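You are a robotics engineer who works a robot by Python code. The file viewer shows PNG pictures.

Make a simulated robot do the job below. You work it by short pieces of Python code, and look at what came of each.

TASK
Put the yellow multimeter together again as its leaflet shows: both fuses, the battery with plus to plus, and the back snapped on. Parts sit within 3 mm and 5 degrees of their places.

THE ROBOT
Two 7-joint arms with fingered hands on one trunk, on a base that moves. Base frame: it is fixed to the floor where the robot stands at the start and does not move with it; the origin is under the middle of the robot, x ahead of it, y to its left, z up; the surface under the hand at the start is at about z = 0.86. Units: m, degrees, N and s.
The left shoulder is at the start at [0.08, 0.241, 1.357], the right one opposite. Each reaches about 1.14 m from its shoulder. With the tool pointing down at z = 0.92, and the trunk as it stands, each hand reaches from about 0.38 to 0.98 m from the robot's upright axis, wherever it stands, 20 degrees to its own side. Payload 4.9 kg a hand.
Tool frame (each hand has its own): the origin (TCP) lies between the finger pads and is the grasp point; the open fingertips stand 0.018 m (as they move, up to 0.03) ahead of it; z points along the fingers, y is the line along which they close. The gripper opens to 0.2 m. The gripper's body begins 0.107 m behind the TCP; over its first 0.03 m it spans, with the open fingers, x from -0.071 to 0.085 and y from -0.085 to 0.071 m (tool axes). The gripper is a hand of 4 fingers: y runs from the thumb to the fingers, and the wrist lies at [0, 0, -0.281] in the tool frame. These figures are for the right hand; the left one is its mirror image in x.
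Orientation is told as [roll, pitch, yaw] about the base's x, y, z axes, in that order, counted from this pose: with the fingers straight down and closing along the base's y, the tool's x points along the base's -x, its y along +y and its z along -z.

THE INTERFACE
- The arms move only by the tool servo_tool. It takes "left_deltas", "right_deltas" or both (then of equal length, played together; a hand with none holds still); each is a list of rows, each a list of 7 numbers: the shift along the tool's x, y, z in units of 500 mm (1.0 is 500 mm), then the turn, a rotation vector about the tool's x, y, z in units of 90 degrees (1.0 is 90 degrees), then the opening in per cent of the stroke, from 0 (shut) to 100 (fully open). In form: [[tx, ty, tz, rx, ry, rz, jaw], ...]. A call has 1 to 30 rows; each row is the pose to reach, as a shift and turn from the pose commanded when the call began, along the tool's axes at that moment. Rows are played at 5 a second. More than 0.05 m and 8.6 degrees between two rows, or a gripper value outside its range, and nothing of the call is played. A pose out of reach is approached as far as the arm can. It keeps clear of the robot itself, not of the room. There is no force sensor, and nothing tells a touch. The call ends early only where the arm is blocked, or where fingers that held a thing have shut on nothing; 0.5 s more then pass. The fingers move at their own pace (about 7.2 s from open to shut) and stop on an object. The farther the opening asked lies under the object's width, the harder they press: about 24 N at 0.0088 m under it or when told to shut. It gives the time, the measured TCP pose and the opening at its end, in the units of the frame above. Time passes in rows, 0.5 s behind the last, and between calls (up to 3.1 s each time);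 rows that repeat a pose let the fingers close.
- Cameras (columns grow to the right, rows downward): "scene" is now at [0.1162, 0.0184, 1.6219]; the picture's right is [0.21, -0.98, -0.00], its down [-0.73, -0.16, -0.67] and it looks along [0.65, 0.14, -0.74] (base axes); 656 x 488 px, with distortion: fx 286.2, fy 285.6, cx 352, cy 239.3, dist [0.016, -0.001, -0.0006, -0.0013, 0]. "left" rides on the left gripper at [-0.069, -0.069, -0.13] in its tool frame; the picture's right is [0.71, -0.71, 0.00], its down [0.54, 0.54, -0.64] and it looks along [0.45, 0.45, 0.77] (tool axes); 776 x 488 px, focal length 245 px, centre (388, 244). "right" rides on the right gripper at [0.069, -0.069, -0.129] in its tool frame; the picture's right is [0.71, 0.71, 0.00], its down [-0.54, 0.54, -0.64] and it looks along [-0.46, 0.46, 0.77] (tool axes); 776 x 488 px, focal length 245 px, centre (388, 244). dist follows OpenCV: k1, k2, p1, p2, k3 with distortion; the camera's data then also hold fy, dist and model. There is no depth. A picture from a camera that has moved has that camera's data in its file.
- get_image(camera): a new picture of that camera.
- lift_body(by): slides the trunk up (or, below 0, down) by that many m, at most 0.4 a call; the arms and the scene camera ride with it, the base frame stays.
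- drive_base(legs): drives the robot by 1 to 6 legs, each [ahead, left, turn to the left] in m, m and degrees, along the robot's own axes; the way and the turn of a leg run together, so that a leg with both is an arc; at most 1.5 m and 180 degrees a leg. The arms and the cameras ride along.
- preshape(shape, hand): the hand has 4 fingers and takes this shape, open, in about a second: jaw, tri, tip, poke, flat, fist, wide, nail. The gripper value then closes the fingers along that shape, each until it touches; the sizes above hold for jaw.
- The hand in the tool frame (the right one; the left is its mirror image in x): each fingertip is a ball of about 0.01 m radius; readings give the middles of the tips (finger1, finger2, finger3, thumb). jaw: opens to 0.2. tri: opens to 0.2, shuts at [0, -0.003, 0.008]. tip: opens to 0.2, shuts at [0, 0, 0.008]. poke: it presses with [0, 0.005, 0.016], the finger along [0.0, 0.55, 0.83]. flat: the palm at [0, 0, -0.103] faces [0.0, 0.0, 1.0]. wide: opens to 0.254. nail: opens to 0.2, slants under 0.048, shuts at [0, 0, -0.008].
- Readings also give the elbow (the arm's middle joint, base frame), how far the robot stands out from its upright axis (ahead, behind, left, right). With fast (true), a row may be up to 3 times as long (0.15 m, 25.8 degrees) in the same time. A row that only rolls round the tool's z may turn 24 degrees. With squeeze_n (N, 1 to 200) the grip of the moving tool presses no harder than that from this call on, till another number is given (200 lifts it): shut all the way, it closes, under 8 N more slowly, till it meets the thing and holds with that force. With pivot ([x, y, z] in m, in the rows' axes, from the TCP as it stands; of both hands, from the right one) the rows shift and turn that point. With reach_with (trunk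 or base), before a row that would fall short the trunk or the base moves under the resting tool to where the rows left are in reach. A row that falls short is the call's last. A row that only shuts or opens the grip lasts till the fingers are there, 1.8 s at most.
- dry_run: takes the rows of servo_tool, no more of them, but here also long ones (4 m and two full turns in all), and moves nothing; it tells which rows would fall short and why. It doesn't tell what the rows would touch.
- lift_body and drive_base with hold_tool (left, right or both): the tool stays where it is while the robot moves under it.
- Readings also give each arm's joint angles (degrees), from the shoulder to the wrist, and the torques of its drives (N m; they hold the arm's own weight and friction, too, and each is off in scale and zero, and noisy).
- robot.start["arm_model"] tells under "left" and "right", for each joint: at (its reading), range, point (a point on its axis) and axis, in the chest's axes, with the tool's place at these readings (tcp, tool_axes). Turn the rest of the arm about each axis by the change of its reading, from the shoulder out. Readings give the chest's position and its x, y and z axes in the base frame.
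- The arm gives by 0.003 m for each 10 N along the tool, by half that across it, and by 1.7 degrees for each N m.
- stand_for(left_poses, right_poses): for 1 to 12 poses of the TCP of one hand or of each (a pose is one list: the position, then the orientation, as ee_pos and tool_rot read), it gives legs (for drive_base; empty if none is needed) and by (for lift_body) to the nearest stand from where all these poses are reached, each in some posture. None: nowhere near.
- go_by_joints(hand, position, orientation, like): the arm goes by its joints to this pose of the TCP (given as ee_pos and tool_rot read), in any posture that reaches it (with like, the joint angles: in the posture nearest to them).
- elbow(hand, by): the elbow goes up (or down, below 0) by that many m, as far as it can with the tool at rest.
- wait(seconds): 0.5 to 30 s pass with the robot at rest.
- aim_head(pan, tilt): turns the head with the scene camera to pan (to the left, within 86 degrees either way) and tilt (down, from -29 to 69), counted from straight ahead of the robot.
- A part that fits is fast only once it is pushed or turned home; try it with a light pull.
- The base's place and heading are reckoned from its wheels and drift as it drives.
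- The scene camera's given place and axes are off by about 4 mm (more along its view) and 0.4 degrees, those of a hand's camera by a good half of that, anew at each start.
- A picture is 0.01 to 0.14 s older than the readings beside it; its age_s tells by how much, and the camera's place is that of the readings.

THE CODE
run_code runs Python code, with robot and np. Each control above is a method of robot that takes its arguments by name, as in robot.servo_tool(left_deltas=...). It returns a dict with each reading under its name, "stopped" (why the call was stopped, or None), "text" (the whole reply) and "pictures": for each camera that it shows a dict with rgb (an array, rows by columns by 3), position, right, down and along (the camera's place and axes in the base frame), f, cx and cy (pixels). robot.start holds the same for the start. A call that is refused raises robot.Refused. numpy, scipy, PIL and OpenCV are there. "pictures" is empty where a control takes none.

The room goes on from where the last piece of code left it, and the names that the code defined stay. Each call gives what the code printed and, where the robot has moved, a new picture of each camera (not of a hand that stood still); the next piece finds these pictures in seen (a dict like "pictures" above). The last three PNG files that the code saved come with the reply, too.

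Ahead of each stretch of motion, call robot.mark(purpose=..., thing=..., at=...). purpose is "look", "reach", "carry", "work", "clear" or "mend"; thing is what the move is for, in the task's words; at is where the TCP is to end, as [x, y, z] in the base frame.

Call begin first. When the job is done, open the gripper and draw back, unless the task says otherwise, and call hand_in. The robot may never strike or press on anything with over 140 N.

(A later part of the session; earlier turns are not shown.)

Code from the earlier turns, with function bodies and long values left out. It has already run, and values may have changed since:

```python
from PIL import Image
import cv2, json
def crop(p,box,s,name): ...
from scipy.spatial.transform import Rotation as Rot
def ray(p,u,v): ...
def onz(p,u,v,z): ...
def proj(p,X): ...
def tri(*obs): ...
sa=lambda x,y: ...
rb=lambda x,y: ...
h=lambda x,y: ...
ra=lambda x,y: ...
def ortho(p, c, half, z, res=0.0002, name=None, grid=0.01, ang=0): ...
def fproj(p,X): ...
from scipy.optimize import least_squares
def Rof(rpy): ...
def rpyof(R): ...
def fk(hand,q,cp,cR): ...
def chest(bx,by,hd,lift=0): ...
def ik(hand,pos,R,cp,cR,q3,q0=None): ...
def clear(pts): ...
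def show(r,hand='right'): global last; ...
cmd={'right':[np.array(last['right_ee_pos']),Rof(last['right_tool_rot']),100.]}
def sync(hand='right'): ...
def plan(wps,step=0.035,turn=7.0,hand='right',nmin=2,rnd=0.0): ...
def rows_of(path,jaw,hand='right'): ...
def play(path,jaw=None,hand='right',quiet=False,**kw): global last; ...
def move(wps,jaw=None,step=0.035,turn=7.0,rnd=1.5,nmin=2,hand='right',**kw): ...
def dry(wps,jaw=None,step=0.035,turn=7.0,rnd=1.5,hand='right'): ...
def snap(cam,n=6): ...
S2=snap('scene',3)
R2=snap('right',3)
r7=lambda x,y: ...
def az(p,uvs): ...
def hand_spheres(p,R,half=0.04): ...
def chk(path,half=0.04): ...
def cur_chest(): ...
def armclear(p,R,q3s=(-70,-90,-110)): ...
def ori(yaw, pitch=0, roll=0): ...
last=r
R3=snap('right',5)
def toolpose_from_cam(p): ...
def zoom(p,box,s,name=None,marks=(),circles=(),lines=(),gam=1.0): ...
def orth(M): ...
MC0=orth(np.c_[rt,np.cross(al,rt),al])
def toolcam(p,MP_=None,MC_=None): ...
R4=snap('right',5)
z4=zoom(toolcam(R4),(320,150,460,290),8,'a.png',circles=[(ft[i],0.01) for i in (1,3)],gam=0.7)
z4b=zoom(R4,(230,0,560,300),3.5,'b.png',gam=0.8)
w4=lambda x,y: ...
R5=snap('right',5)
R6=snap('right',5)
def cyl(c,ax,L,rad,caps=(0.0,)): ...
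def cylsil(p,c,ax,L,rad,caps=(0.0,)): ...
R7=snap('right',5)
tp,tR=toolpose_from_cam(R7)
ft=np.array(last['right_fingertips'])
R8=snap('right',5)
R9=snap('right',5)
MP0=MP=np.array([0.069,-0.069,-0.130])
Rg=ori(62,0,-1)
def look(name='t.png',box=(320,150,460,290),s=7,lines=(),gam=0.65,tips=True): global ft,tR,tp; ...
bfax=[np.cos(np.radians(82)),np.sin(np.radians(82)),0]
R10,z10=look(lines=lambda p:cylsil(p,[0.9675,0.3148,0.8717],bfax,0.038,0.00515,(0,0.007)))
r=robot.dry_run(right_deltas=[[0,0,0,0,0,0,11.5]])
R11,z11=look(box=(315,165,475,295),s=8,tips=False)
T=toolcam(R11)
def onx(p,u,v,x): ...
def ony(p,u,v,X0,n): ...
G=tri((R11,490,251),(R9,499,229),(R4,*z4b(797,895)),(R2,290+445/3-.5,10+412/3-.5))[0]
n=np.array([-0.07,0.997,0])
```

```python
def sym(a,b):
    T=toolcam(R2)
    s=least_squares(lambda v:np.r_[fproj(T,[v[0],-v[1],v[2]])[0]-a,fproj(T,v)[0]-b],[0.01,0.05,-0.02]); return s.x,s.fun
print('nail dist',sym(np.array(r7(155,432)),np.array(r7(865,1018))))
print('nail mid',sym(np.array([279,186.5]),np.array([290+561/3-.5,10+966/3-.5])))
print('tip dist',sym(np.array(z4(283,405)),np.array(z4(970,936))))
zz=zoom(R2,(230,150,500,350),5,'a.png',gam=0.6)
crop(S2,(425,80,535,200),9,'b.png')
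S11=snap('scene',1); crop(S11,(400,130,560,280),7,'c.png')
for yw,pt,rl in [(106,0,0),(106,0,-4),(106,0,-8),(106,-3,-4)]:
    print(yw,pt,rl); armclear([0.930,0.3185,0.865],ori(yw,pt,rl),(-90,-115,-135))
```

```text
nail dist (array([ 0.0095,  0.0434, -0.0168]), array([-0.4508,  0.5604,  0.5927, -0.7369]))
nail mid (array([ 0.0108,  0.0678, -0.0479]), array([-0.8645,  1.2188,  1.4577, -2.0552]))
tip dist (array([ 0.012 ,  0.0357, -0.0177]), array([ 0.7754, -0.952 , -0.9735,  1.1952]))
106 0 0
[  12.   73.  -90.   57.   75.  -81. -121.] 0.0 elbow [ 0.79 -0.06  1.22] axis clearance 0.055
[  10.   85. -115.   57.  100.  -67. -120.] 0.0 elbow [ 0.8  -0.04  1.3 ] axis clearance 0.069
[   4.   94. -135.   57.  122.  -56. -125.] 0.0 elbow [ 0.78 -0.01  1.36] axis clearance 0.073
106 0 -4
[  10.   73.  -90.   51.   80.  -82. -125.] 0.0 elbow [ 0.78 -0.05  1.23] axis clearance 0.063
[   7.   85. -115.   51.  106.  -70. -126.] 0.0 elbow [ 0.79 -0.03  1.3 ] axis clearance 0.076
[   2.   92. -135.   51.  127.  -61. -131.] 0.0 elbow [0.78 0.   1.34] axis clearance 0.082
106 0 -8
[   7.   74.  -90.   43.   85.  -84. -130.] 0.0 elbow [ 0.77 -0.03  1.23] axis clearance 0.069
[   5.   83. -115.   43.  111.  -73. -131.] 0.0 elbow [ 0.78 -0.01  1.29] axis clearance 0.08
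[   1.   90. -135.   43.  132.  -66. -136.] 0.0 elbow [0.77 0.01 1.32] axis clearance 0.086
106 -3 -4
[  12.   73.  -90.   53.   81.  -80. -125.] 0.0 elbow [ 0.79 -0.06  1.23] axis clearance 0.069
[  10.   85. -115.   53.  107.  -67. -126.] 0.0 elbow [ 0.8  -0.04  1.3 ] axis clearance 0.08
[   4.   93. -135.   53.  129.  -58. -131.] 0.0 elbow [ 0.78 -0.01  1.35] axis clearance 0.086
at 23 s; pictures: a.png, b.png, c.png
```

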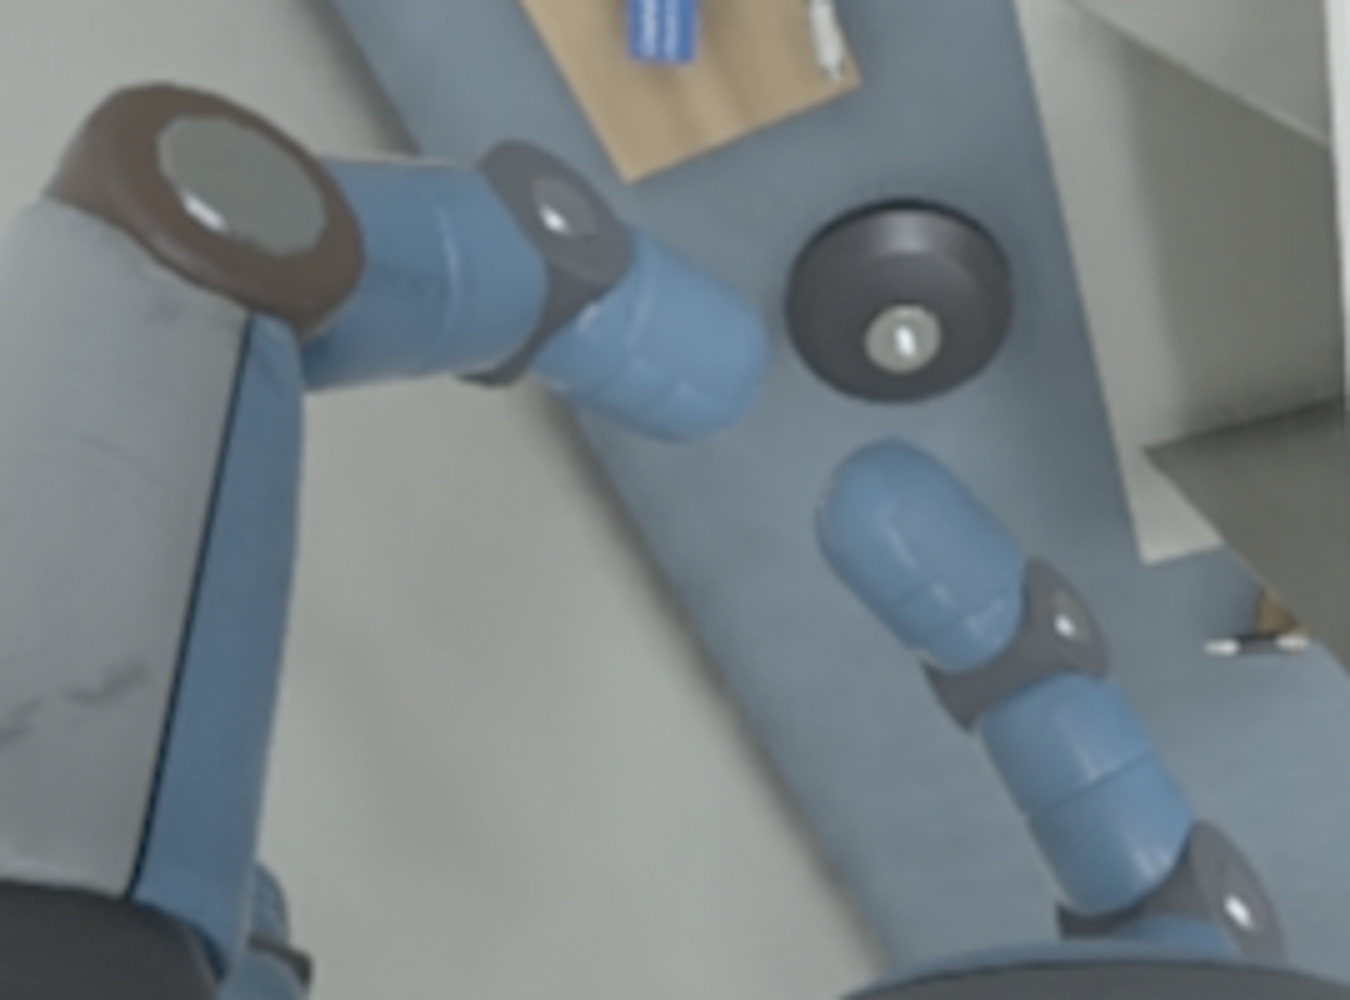

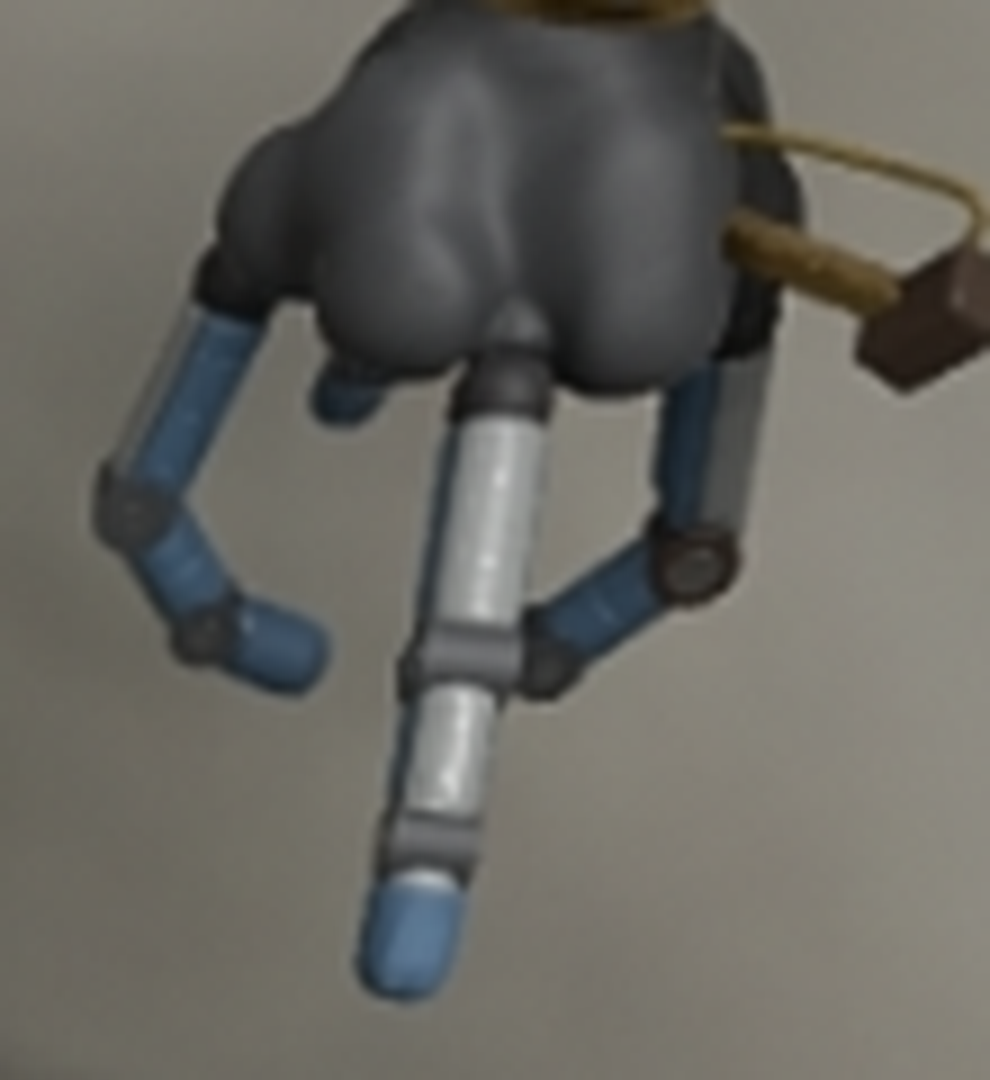

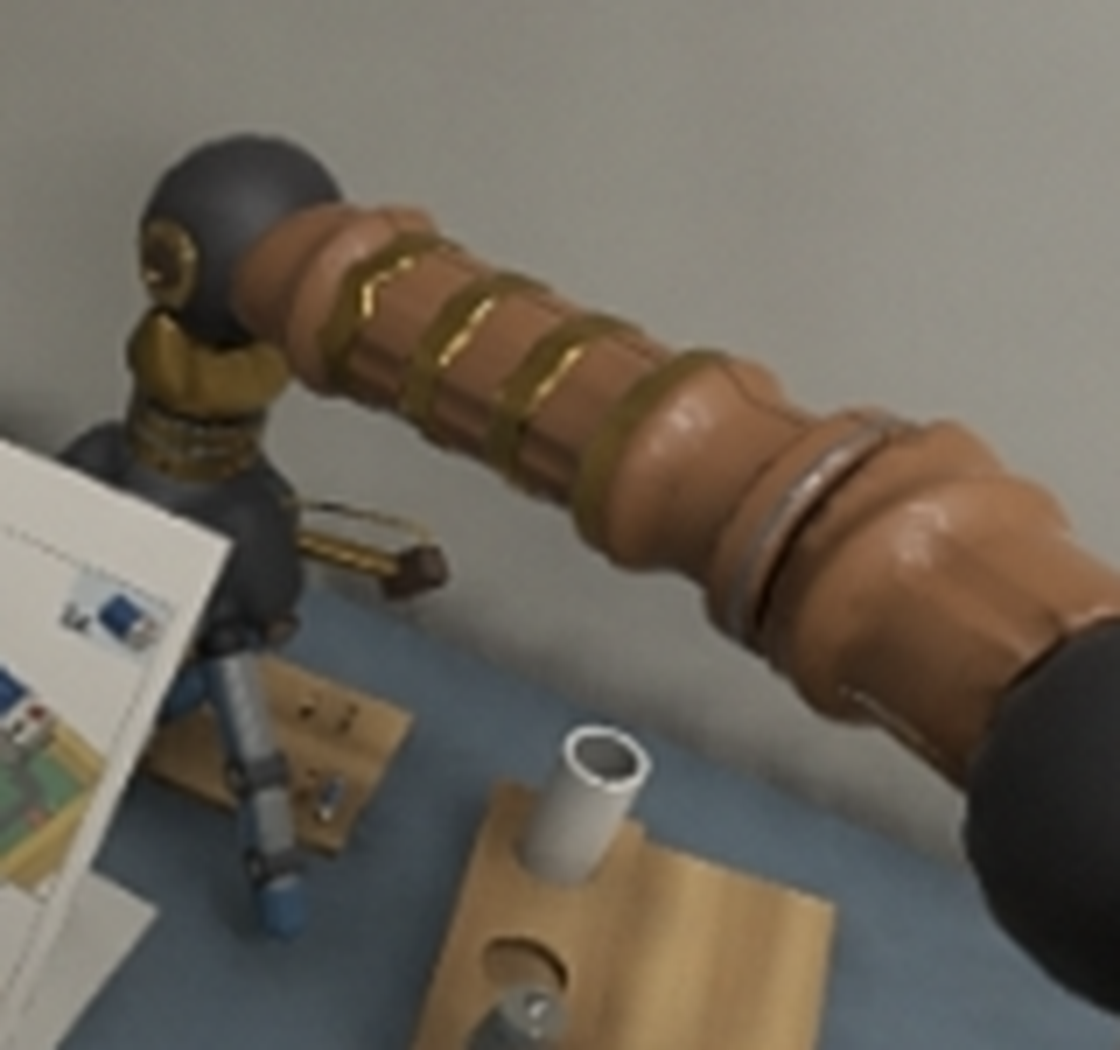

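```python
A0,A1=np.array([0.7025,0.226,0.86]),np.array([0.857,0.238,1.127]); dl=np.array([-0.031,0.425,0])
face=np.array([A0+a*(A1-A0)+b*dl for a in np.linspace(0,1,45) for b in np.linspace(0,1,60)])
G0,G1,G2=np.array([0.880,0.3222,0.862]),np.array([0.821,0.318,1.07]),np.array([0.70,0.309,0.862])
gus=np.array([G0+a*(G1-G0)+c*(1-a)*(G2-G0) for a in np.linspace(0,1,70) for c in np.linspace(0,1,50)])
leaf=np.r_[face,gus]
def cylpts(c,r,z0,z1): return np.array([[c[0]+rr*np.cos(t),c[1]+rr*np.sin(t),z] for t in np.linspace(0,6.28,40) for rr in (r,r*.66,r*.33) for z in np.linspace(z0,z1,6)])
OBS={'face':face,'strut':gus,'mount':np.r_[cylpts((.9635,.454),.055,.86,.874),cylpts((.9635,.454),.042,.87,.885),cylpts((.9635,.454),.016,.88,.895),cylpts((.9635,.454),.005,.89,.912)],
 'tube':cylpts((1.036,.114),.017,.87,.947),'plug':cylpts((.888,.075),.013,.87,.947),
 'wall':np.array([[1.158-0.066*(y-0.32),y,z] for y in np.arange(-0.1,0.6,0.005) for z in np.arange(0.86,1.3,0.01)])}
from scipy.spatial import cKDTree
KD={k:cKDTree(v) for k,v in OBS.items()}
def hand_spheres(p,R,half=0.02):
    sp=[([0,0,-0.135],0.072),([0,0,-0.2],0.04),([0,0,-0.24],0.04),([0,0,-0.281],0.045),([0.075,-0.075,-0.14],0.025)]
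    e=half-0.019
    for sg in(1,-1):
        ch=np.array([[0,half,-0.008],[0,0.0434+e,-0.0168],[0,0.068+e*.7,-0.048],[0,0.057,-0.11]])*[1,sg,1]
        for t in np.linspace(0,1,8):
            sp.append(([sg*(0.057+t*0.089),0,-0.11+t*0.097],0.011)); sp.append(([sg*(0.057+t*0.073),0,-0.11+t*0.11],0.011))
            for i in range(3): sp.append((ch[i]+t*(ch[i+1]-ch[i]),0.012))
    return np.array([p+R@np.array(c) for c,_ in sp]),np.array([r for _,r in sp])
def chk(path,half=0.02):
    out={}
    for i,(p,R) in enumerate(path):
        C,rr=hand_spheres(np.array(p),R,half)
        for k,t in KD.items():
            d=float(np.min(t.query(C)[0]-rr))
            if k not in out or d<out[k][0]: out[k]=(round(d,4),i)
    return out
for yw in (104,107,110): print(yw,chk([([0.930,0.3175,z],ori(yw,0,-2)) for z in (0.93,0.9,0.88,0.865)]))
robot.mark(purpose='mend',thing='battery',at=[1.012,0.294,0.881])
p0=cmd['right'][0].copy()
r=move([(p0+[0.042,-0.020,0.0],None)],jaw=11.5,step=0.009)
R12,z12=look(box=(315,165,475,295),s=6)
```

```text
104 {'face': (0.0312, 0), 'strut': (0.0066, 3), 'mount': (0.0008, 3), 'tube': (0.0657, 1), 'plug': (0.1035, 1), 'wall': (0.1108, 0)}
107 {'face': (0.0312, 0), 'strut': (0.0094, 3), 'mount': (0.0071, 3), 'tube': (0.0618, 1), 'plug': (0.1097, 0), 'wall': (0.1078, 0)}
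110 {'face': (0.0311, 0), 'strut': (0.012, 3), 'mount': (0.0131, 3), 'tube': (0.0588, 1), 'plug': (0.1162, 1), 'wall': (0.1051, 3)}
t 24.5 stopped None
  ee_pos [1.0102, 0.2937, 0.8822]
  tool_rot [1.0, 0.2, 61.9]
  width 0.0232
  fingertips [[0.1318, 0.0, -0.0031], [-0.0002, 0.0186, -0.0093], [-0.1331, 0.0, -0.0034], [0.0006, -0.0216, -0.0074]]
  joint angles [11.2, 75.3, -88.4, 43.4, 79.6, -80.3, -89.5]
  joint torques [0.42, 41.7, 9.37, 2.18, -0.52, 0.14, 0.09]
  elbow [0.7884, -0.0536, 1.2439]
  base [0.2022, -0.061, 29.7] chest [0.2082, -0.0558, 1.3566]
cam tcp [1.0092 0.2933 0.8818] [ 1.0473  0.1456 61.9659] cmd [1.012  0.2943 0.88  ]
at 25 s; pictures: scene, right, t.png
```

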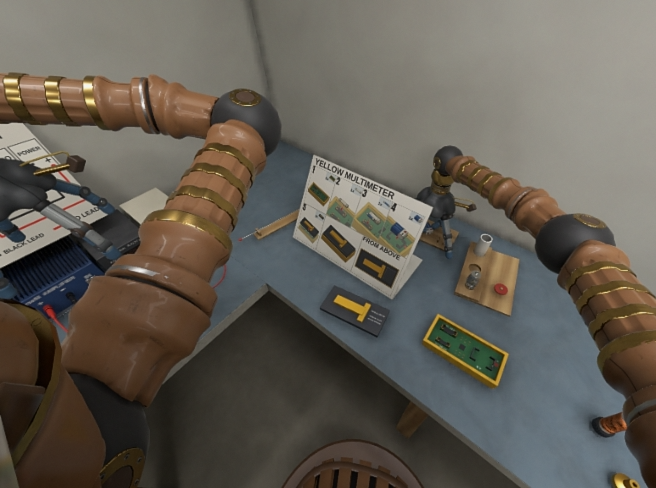

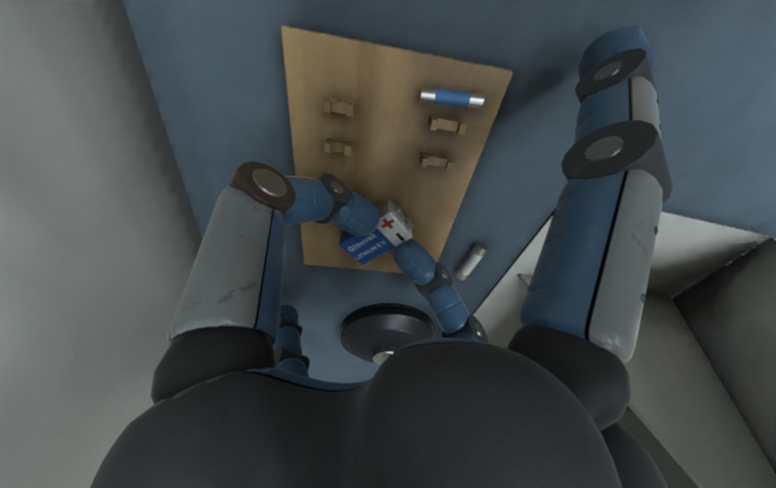

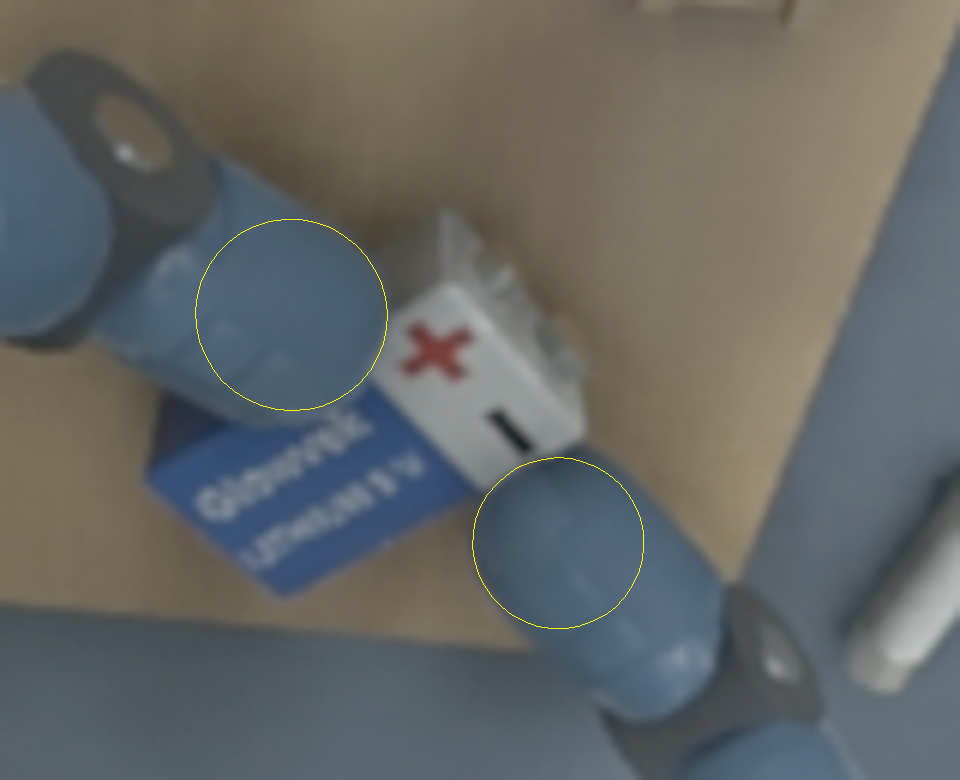

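```python
robot.mark(purpose='mend',thing='large fuse',at=[0.930,0.318,0.866])
p0,Rc,_=cmd['right']; Rg=ori(108,-1,-2)
path=[(p0.copy(),Rc.copy())]+plan([(p0+[0,0,0.022],Rc),([0.985,0.303,0.935],ori(72,0,-1)),([0.94,0.316,0.932],ori(102,-1,-2)),([0.932,0.319,0.915],Rg)],0.016,6.5,rnd=1.0)
print(len(path),chk(path,0.027)); armclear(path[-1][0],Rg,(-90,))
jaw=[17 if p[2]<0.905 and i<6 else 10 for i,(p,R) in enumerate(path)]; print(jaw)
r=play(path,jaw=jaw)
R13,z13=look(box=(330,110,470,280),s=6,lines=lambda p:cylsil(p,[0.930,0.3185,0.864],[0,1,0],0.038,0.00515,(0,0.007)))
ortho(R13,(0.93,0.32),(0.04,0.05),0.864,res=0.0001,name='b.png',grid=0.01)
```

```text
12 {'face': (0.0401, 10), 'strut': (0.0153, 11), 'mount': (0.0138, 7), 'tube': (0.0599, 10), 'plug': (0.0797, 5), 'wall': (0.0593, 1)}
[  13.   77.  -90.   58.   81.  -83. -123.] 0.0 elbow [ 0.8  -0.07  1.25] axis clearance 0.098
[17, 17, 17, 10, 10, 10, 10, 10, 10, 10, 10, 10]
t 28.2 stopped None
  ee_pos [0.9289, 0.3199, 0.9157]
  tool_rot [2.2, -0.6, 108.1]
  width 0.02
  fingertips [[0.1369, -0.0006, -0.0065], [0.0002, 0.0197, -0.0079], [-0.1463, 0.0001, -0.0132], [0.0, -0.0196, -0.009]]
  joint angles [14.1, 77.8, -91.4, 60.2, 82.0, -83.0, -121.9]
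  joint torques [0.26, 40.15, 14.16, 1.93, -0.17, 0.26, 0.03]
  elbow [0.8008, -0.0738, 1.2609]
  base [0.2022, -0.061, 29.7] chest [0.2085, -0.0556, 1.3565]
cam tcp [0.9309 0.3185 0.9161] [  2.0227  -0.6293 108.1573] cmd [0.932 0.319 0.915]
at 28 s; pictures: scene, right, t.png, b.png
```

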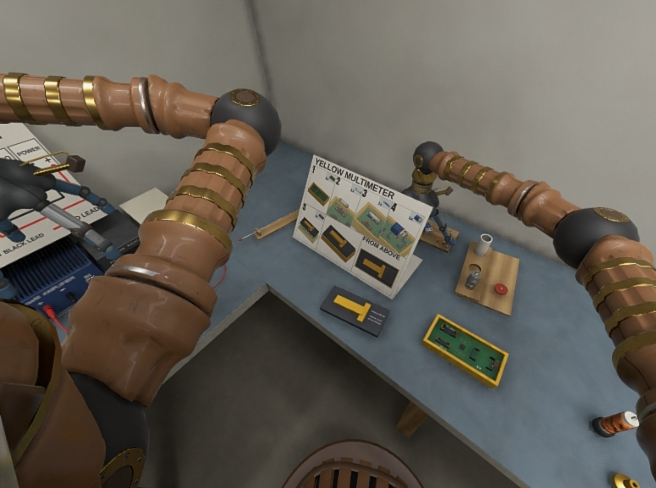

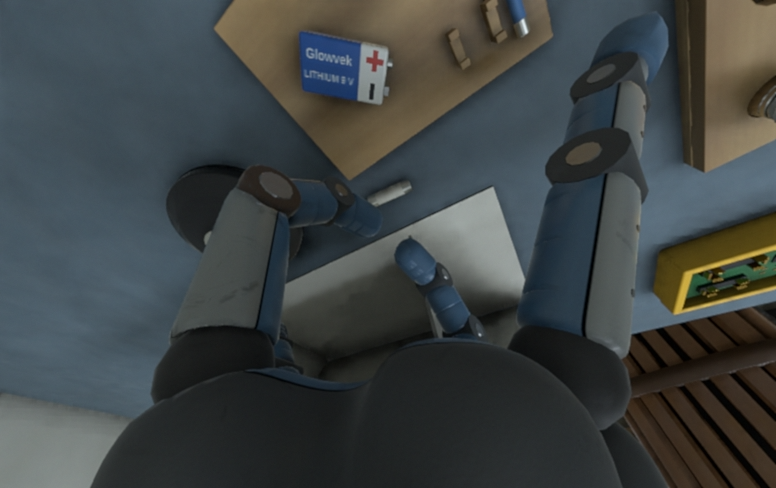

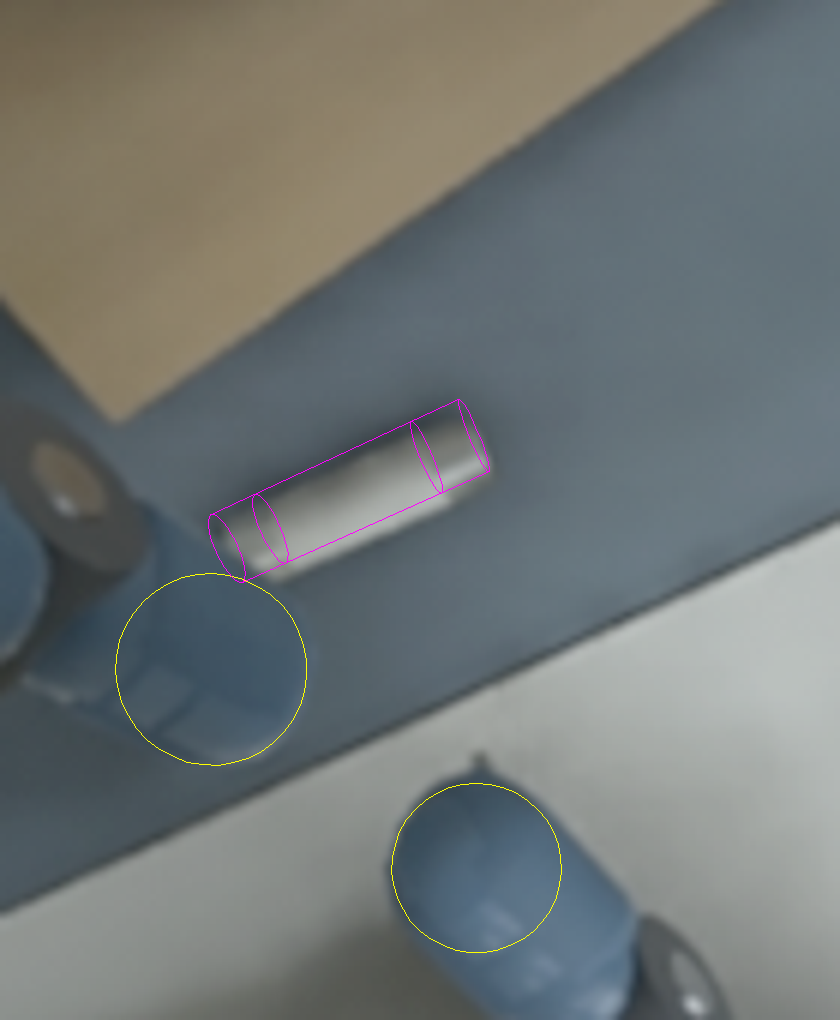

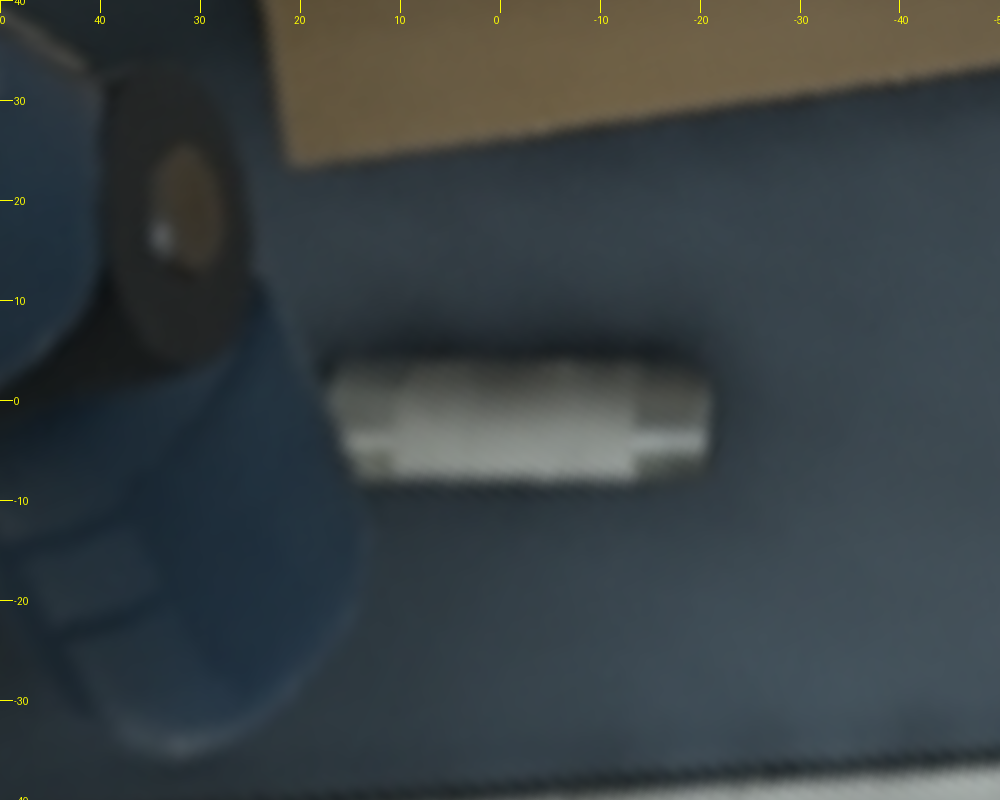

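```python
from scipy.ndimage import map_coordinates, gaussian_filter1d
def edge_pts(p,A,B,chan,sign,n=25,rng=5,minstr=3,mask=None):
    # sign: +1 if chan rises to the left of A->B (seen from above)
    img=p['rgb'].astype(float)@np.array(chan); out=[]
    A=np.array(A);B=np.array(B); d=(B-A)/np.linalg.norm(B-A); left=np.cross([0,0,1.],d)
    for t in np.linspace(0.08,0.92,n):
        X=A+t*(B-A)
        if (X-p['position'])@p['along']<0.03: continue
        u=fproj(p,X)[0]; tg=fproj(p,X+d*1e-3)[0]-u; tg/=np.linalg.norm(tg); nn=np.array([-tg[1],tg[0]])
        if nn@(fproj(p,X+left*1e-3)[0]-u)<0: nn=-nn
        H,W=img.shape
        if not(rng+2<u[0]<W-rng-2 and rng+2<u[1]<H-rng-2): continue
        if mask is not None and mask[int(u[1]),int(u[0])]: continue
        s=np.arange(-rng,rng+.01,0.25); pr=0
        for k in (-1,0,1):
            q=u+s[:,None]*nn+k*tg; pr=pr+map_coordinates(img,[q[:,1],q[:,0]],order=1)/3
        g=sign*gaussian_filter1d(pr,3,order=1)*4; i=np.argmax(g)
        if 1<i<len(s)-2 and g[i]>minstr:
            o=0.5*(g[i-1]-g[i+1])/(g[i-1]-2*g[i]+g[i+1]); out.append(u+(s[i]+o*.25)*nn)
    return np.array(out).reshape(-1,2)
def handmask(kind):
    m=np.zeros((488,776),np.uint8); m[335:]=1
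    cv2.fillPoly(m,[np.array([(500,340),(535,160),(580,20),(640,0),(735,0),(725,180),(650,370)])],1)
    if kind=='open':
        cv2.fillPoly(m,[np.array([(135,360),(130,160),(190,60),(270,65),(250,190),(320,275),(320,360)]),np.array([(450,272),(505,272),(505,350),(450,350)])],1)
    else:
        cv2.fillPoly(m,[np.array([(160,340),(215,165),(260,150),(350,165),(392,205),(430,230),(495,330),(425,335),(385,262),(330,245),(305,260),(300,340)])],1)
    return m
def adj(p,dm,dp=np.zeros(6)):
    t,R=toolpose_from_cam(p)
    R2_=Rot.from_rotvec(dp[3:]).as_matrix()@R; t=t+dp[:3]
    C=R2_@Rot.from_rotvec(dm[3:]).as_matrix()@MC0
    q=dict(p); q.update(position=t+R2_@(MP0+dm[:3]),right=C[:,0],down=C[:,1],along=C[:,2],tp=t,tR=R2_); return q
def rect(c):
    x,y,z,a,w,h=c; R=Rot.from_euler('z',a,degrees=True).as_matrix()
    return [np.array([x,y,z])+R@[sx*w/2,sy*h/2,0] for sx,sy in [(-1,-1),(1,-1),(1,1),(-1,1)]]
def linres(q,A,B,pts):
    if not len(pts): return np.zeros(0)
    n=np.cross(A-q['position'],B-q['position']); l=np.array([n@q['right'],n@q['down'],n@q['along']]); l/=np.linalg.norm(l[:2])
    return (pts[:,0]-q['cx'])*l[0]+(pts[:,1]-q['cy'])*l[1]+q['f']*l[2]
b0=np.array([1.0195,0.276,0.8665,7.7,0.110,0.150]); l0=np.array([0.7825,0.447,0.861,4.0,0.19,0.425])
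views=[(R2,'n'),(R3,'n'),(R4,'n'),(R5,'n'),(R6,'n'),(R7,'n'),(R8,'n'),(R9,'open'),(R11,'n'),(R12,'n'),(R13,'n')]
E=[]
for p,k in views:
    m=handmask(k); c=rect(b0); c2=rect(l0)
    e=[edge_pts(p,c[i],c[(i+1)%4],[1,0,-1],1,mask=m) for i in range(4)]+[edge_pts(p,c2[0]+.5*(c2[1]-c2[0]),c2[1],[.5,.5,0],1,mask=m),edge_pts(p,c2[1],c2[1]+.4*(c2[2]-c2[1]),[.5,.5,0],1,mask=m)]
    E.append(e); print([len(x) for x in e])
def resid(v,info=False):
    dm=v[:6]; c=rect(v[6:12]); c2=rect(np.r_[v[12:16],0.19,0.425]); out=[dm[:3]/0.003,dm[3:]/np.radians(0.3)]
    ed=[(c[i],c[(i+1)%4]) for i in range(4)]+[(c2[0],c2[1]),(c2[1],c2[2])]
    for j,(p,k) in enumerate(views):
        dp=v[16+6*j:22+6*j]; q=adj(p,dm,dp); out+=[dp[:3]/0.0006,dp[3:]/np.radians(0.12)]
        rr=np.concatenate([linres(q,A,B,pts) for (A,B),pts in zip(ed,E[j])]); out.append(np.sign(rr)*np.sqrt(2*np.log1p((rr/0.7)**2/2)))
        if info: print(j,np.median(np.abs(rr)).round(2),(dp[:3]*1e3).round(1),np.degrees(dp[3:]).round(2))
    return np.concatenate(out)
v0=np.r_[np.zeros(6),b0,l0[:4],np.zeros(6*len(views))]
s=least_squares(resid,v0,x_scale='jac'); resid(s.x,True); sd=np.sqrt(np.diag(np.linalg.inv(s.jac.T@s.jac)))
print('mount',s.x[:3]*1e3,np.degrees(s.x[3:6]),'sd',sd[:3]*1e3,np.degrees(sd[3:6])); print('board',s.x[6:12],'leaf',s.x[12:16]); DM=s.x[:6].copy()
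```

```text
[25, 16, 19, 25, 25, 25]
[10, 20, 10, 25, 10, 17]
[1, 15, 0, 19, 0, 13]
[0, 15, 0, 18, 0, 13]
[0, 15, 0, 20, 0, 13]
[0, 14, 0, 19, 0, 14]
[20, 16, 0, 25, 0, 25]
[21, 25, 25, 25, 0, 24]
[0, 13, 1, 19, 0, 18]
[25, 9, 17, 20, 0, 11]
[2, 1, 22, 24, 25, 12]
0 0.05 [-0.1  0.5 -0.2] [0.11 0.03 0.02]
1 0.06 [ 0.1 -0.3 -0.3] [-0.04 -0.01 -0.02]
2 0.07 [-0.5 -0.7 -0.6] [-0.01  0.01  0.03]
3 0.04 [-0.4 -0.1 -0.4] [ 0.01  0.01 -0.  ]
4 0.05 [-0.2 -0.  -0.4] [0.03 0.04 0.05]
5 0.06 [0.4 0.  0.2] [-0.01 -0.05 -0.01]
6 0.06 [ 0.  -0.3  0.4] [-0.03  0.   -0.03]
7 0.05 [ 0.1 -0.2  0.4] [-0.02 -0.03 -0.03]
8 0.05 [-0.6  0.1  0.9] [-0.02 -0.04  0.01]
9 0.1 [ 1.3  0.  -0.1] [-0.04  0.04  0.01]
10 0.05 [-0.1  0.9  0.1] [0.04 0.01 0.01]
mount [ 0.937  -2.0002 -3.2756] [-0.2607  0.1252 -0.1372] sd [0.9089 0.9456 2.6042] [0.1298 0.0949 0.27  ]
board [1.0204 0.2745 0.8677 8.4112 0.1111 0.1512] leaf [0.7843 0.4439 0.8636 3.9707]
at 28 s; pictures: none, as the robot has not moved
```

```python
BA=s.x.copy()
Q13=adj(R13,DM,BA[16+60:22+60]); Q11=adj(R11,DM,BA[16+48:22+48])
u13=fproj(R13,[0.928,0.3185,0.864])[0]; u11=fproj(R11,[0.930,0.3185,0.864])[0]
print(tri((Q13,*u13),(Q11,*u11)),onz(Q13,*u13,0.8657),onz(Q11,*u11,0.8657),'tcp',Q13['tp'])
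def look(name='t.png',box=(320,150,460,290),s=7,lines=(),gam=0.65,tips=True):
    global tp,tR,ft
    raw=snap('right',5); p=adj(raw,DM); p['raw']=raw; tp,tR=p['tp'],p['tR']; ft=np.array(last['right_fingertips']); p['ee']=np.array(last['right_ee_pos']); p['cmd']=(cmd['right'][0].copy(),cmd['right'][1].copy())
    print('cam tcp',tp,rpyof(tR),'cmd',cmd['right'][0],rpyof(cmd['right'][1]))
    zz=zoom(p,box,s,name,circles=[(tp+tR@ft[i],0.0095) for i in (1,3)] if tips else (),lines=lines(p) if callable(lines) else lines,gam=gam)
    return p,zz
r=robot.elbow(hand='right',by=0.08); show(r)
armclear([0.930,0.3185,0.866],Rg,(last['right_joint angles'][2],))
```

```text
(array([0.9282, 0.3189, 0.8653]), [0.0, 0.0]) [0.9284 0.3188 0.8657] [0.9285 0.3186 0.8657] tcp [0.9307 0.3194 0.9162]
t 29.8 stopped None
  ee_pos [0.9292, 0.3195, 0.9159]
  tool_rot [2.0, -0.8, 108.0]
  width 0.02
  fingertips [[0.1459, -0.0004, -0.0132], [0.0002, 0.0197, -0.0079], [-0.1463, 0.0001, -0.0132], [0.0, -0.0196, -0.009]]
  joint angles [11.1, 91.2, -116.0, 60.5, 106.7, -68.5, -122.8]
  joint torques [0.09, 41.39, 12.77, -3.15, -0.15, 0.06, -0.12]
  elbow [0.7974, -0.0539, 1.3456]
  base [0.2022, -0.061, 29.7] chest [0.2073, -0.056, 1.3532]
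[   9.   86. -116.   54.  105.  -67. -125.] 0.0 elbow [ 0.79 -0.04  1.3 ] axis clearance 0.075
at 30 s; pictures: scene
```

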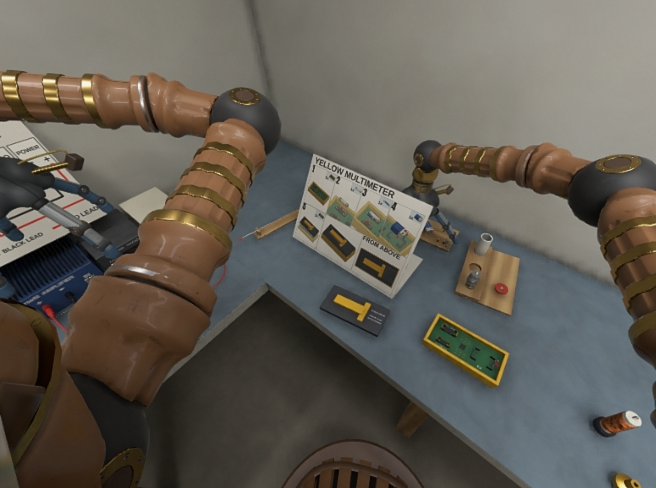

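```python
robot.mark(purpose='reach',thing='large fuse',at=[0.9284,0.3187,0.866])
Rg=ori(108,-0.5,-1.5)
W=[([0.930,0.3185,0.89],Rg),([0.930,0.3183,0.8665],Rg)]
print(chk(plan(W,0.01)))
r=move(W,jaw=10,step=0.011)
bf=np.array([0.9284,0.3187,0.8657])
R14,z14=look(lines=lambda p:cylsil(p,bf,[0,1,0],0.038,0.00515,(0,0.007)))
```

```text
{'face': (0.0428, 0), 'strut': (0.0099, 5), 'mount': (0.0093, 5), 'tube': (0.0606, 0), 'plug': (0.1123, 4), 'wall': (0.1049, 0)}
t 31.2 stopped None
  ee_pos [0.929, 0.3182, 0.8685]
  tool_rot [1.4, -0.4, 108.1]
  width 0.0201
  fingertips [[0.1459, -0.0004, -0.0132], [0.0002, 0.0197, -0.0079], [-0.1463, 0.0001, -0.0132], [-0.0002, -0.0187, -0.0085]]
  joint angles [9.8, 87.2, -117.2, 57.9, 104.2, -65.8, -122.9]
  joint torques [0.09, 39.78, 11.27, -2.14, -0.09, 0.26, 0.08]
  elbow [0.799, -0.0455, 1.3172]
  base [0.2022, -0.061, 29.7] chest [0.2079, -0.0551, 1.3569]
cam tcp [0.9284 0.317  0.8672] [  1.4609  -0.4164 108.0641] cmd [0.93   0.3183 0.8665] [  1.5001  -0.4998 107.9869]
at 31 s; pictures: scene, right, t.png
```

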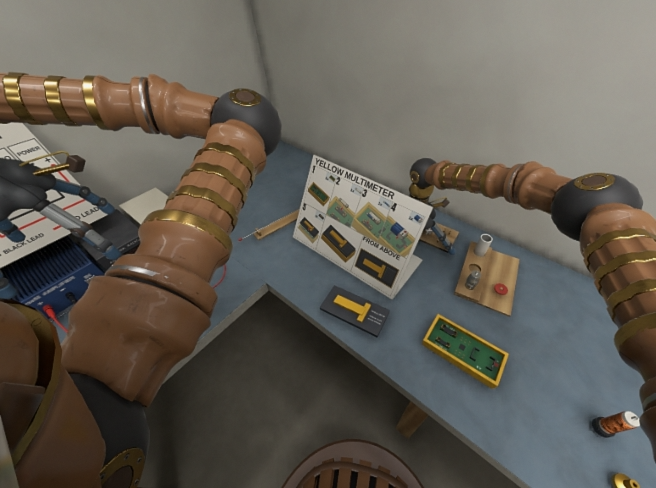

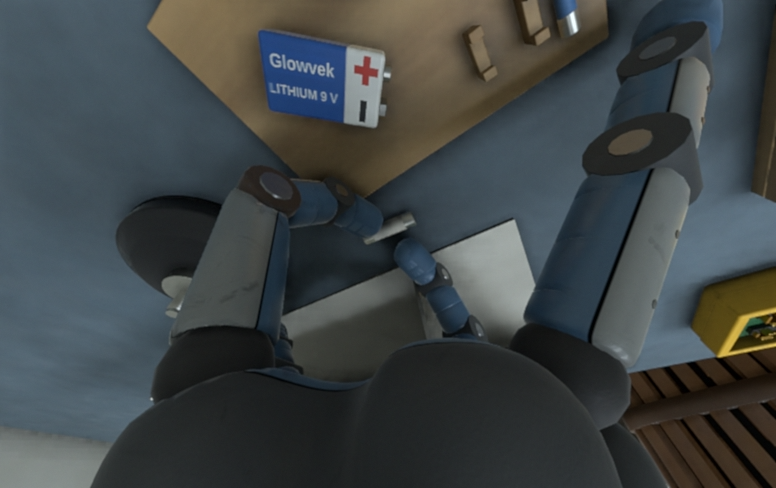

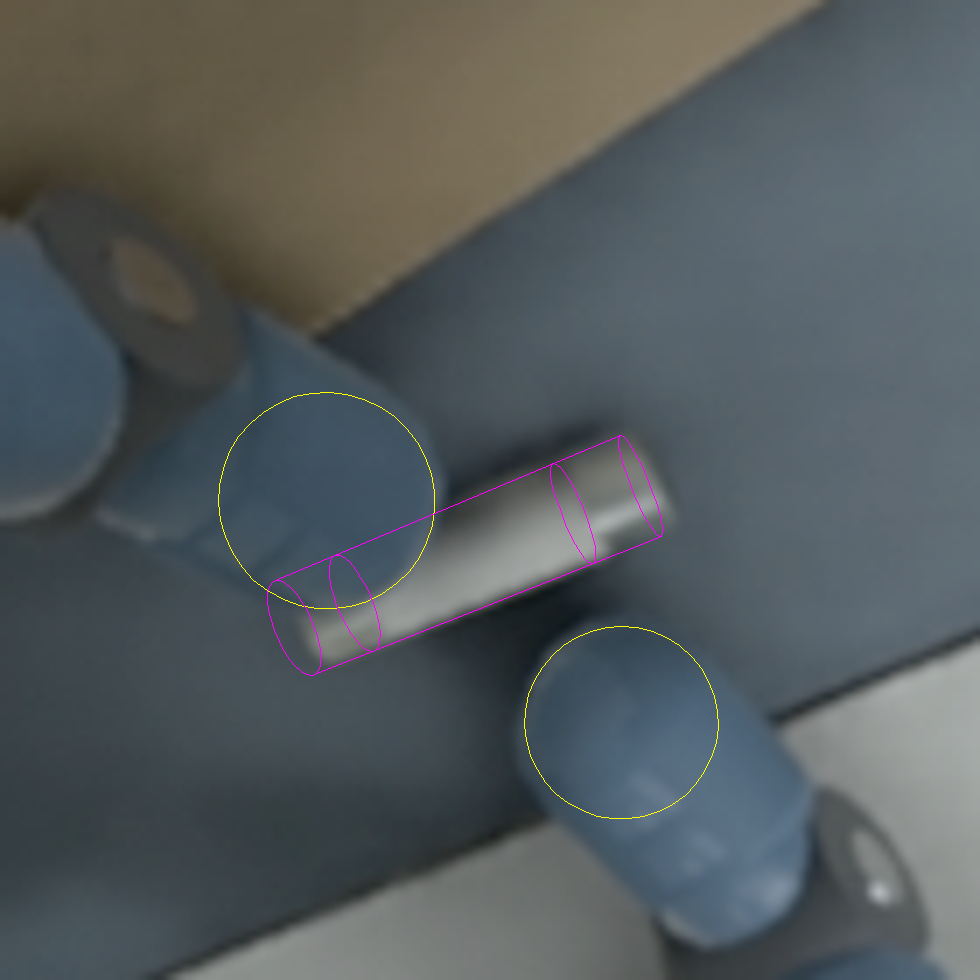

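```python
p0=cmd['right'][0].copy()
r=play([(p0+[-0.0005,0,-0.0015],Rg)]+[(p0+[-0.0008,0,-0.0028],Rg)]*3,jaw=[10,0,0,0],squeeze_n=5)
R15,z15=look(lines=lambda p:cylsil(p,bf,[0,1,0],0.038,0.00515,(0,0.007)))
```

```text
t 32.4 stopped None
  ee_pos [0.929, 0.3167, 0.8648]
  tool_rot [1.3, -0.4, 108.1]
  width 0.0033
  fingertips [[0.1419, -0.0004, -0.0104], [0.0005, 0.012, -0.0069], [-0.1428, 0.0007, -0.0092], [0.0002, -0.0107, -0.0082]]
  joint angles [9.5, 87.5, -118.3, 57.8, 105.0, -65.0, -123.0]
  joint torques [0.04, 38.62, 10.23, -2.1, -0.11, 0.09, 0.09]
  elbow [0.7979, -0.0419, 1.3154]
  base [0.2022, -0.0611, 29.7] chest [0.2075, -0.0553, 1.3569]
cam tcp [0.9284 0.3191 0.8657] [  1.2734  -0.4338 108.0321] cmd [0.9292 0.3183 0.8637] [  1.5001  -0.4998 107.9869]
at 32 s; pictures: scene, right, t.png
```

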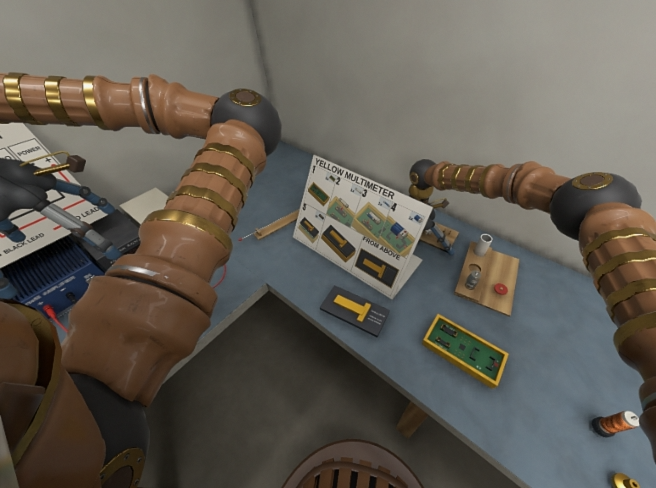

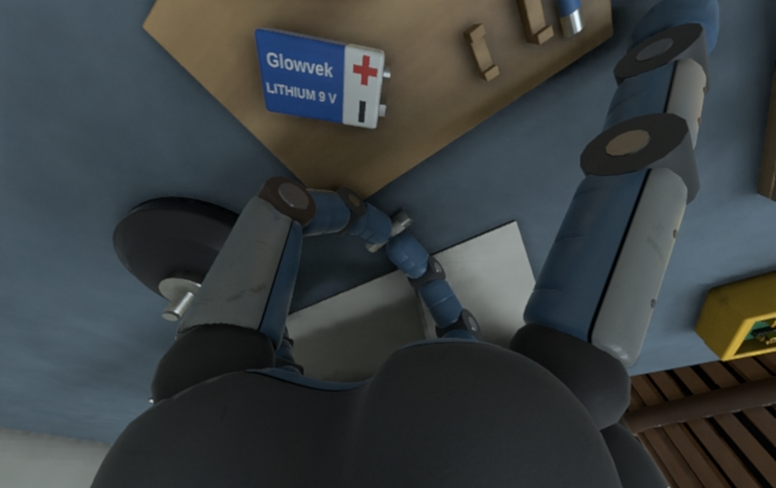

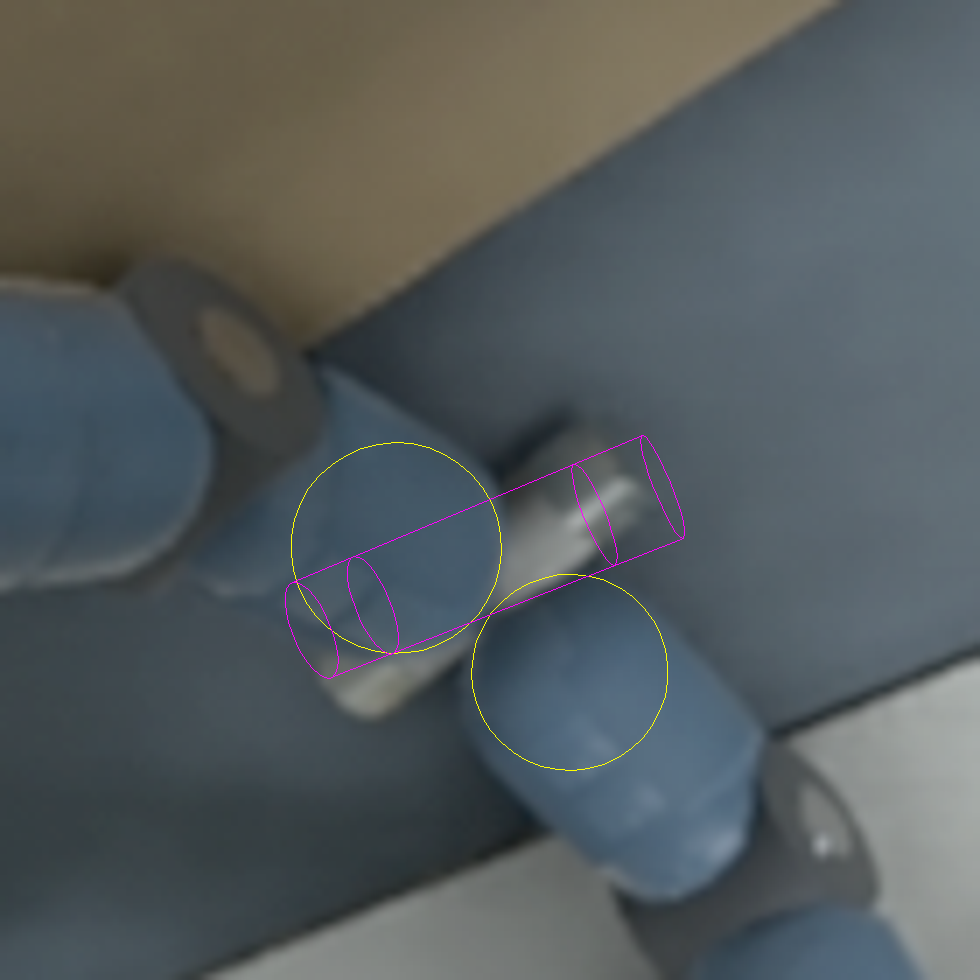

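```python
robot.mark(purpose='carry',thing='large fuse',at=[0.714,0.051,0.89])
p0=cmd['right'][0].copy()
r=play([(p0+[0,0,0.004],Rg),(p0+[0.001,0,0.012],Rg)],jaw=0)
R16,z16=look(name=None)
def pair(ps,box=(355,195,425,265),s=10,name='t.png',lines=None,gam=0.6):
    ims=[]
    for p in ps:
        zoom(p,box,s,name,gam=gam,lines=lines(p) if lines else ()); ims.append(np.array(Image.open(name)))
    Image.fromarray(np.hstack(ims)).save(name)
pair([R15,R16],lines=lambda p:cylsil(p,p['tp']+p['tR']@[0,0,0.0],p['tR'][:,0],0.038,0.00515,(0,0.007)))
```

```text
t 33.2 stopped None
  ee_pos [0.9283, 0.3181, 0.8757]
  tool_rot [1.4, -0.4, 108.1]
  width 0.0018
  fingertips [[0.123, -0.0007, 0.004], [0.0005, 0.012, -0.0069], [-0.1218, 0.0002, 0.0032], [0.0002, -0.0107, -0.0082]]
  joint angles [9.8, 88.2, -117.6, 58.4, 105.0, -65.9, -122.8]
  joint torques [-0.9, 40.84, 12.54, -3.1, -0.04, 0.07, 0.06]
  elbow [0.7966, -0.0445, 1.322]
  base [0.2022, -0.0611, 29.7] chest [0.2078, -0.0552, 1.3569]
cam tcp [0.9298 0.3188 0.8762] [  1.4398  -0.4405 107.9407] cmd [0.9302 0.3183 0.8757] [  1.5001  -0.4998 107.9869]
at 33 s; pictures: scene, right, t.png
```

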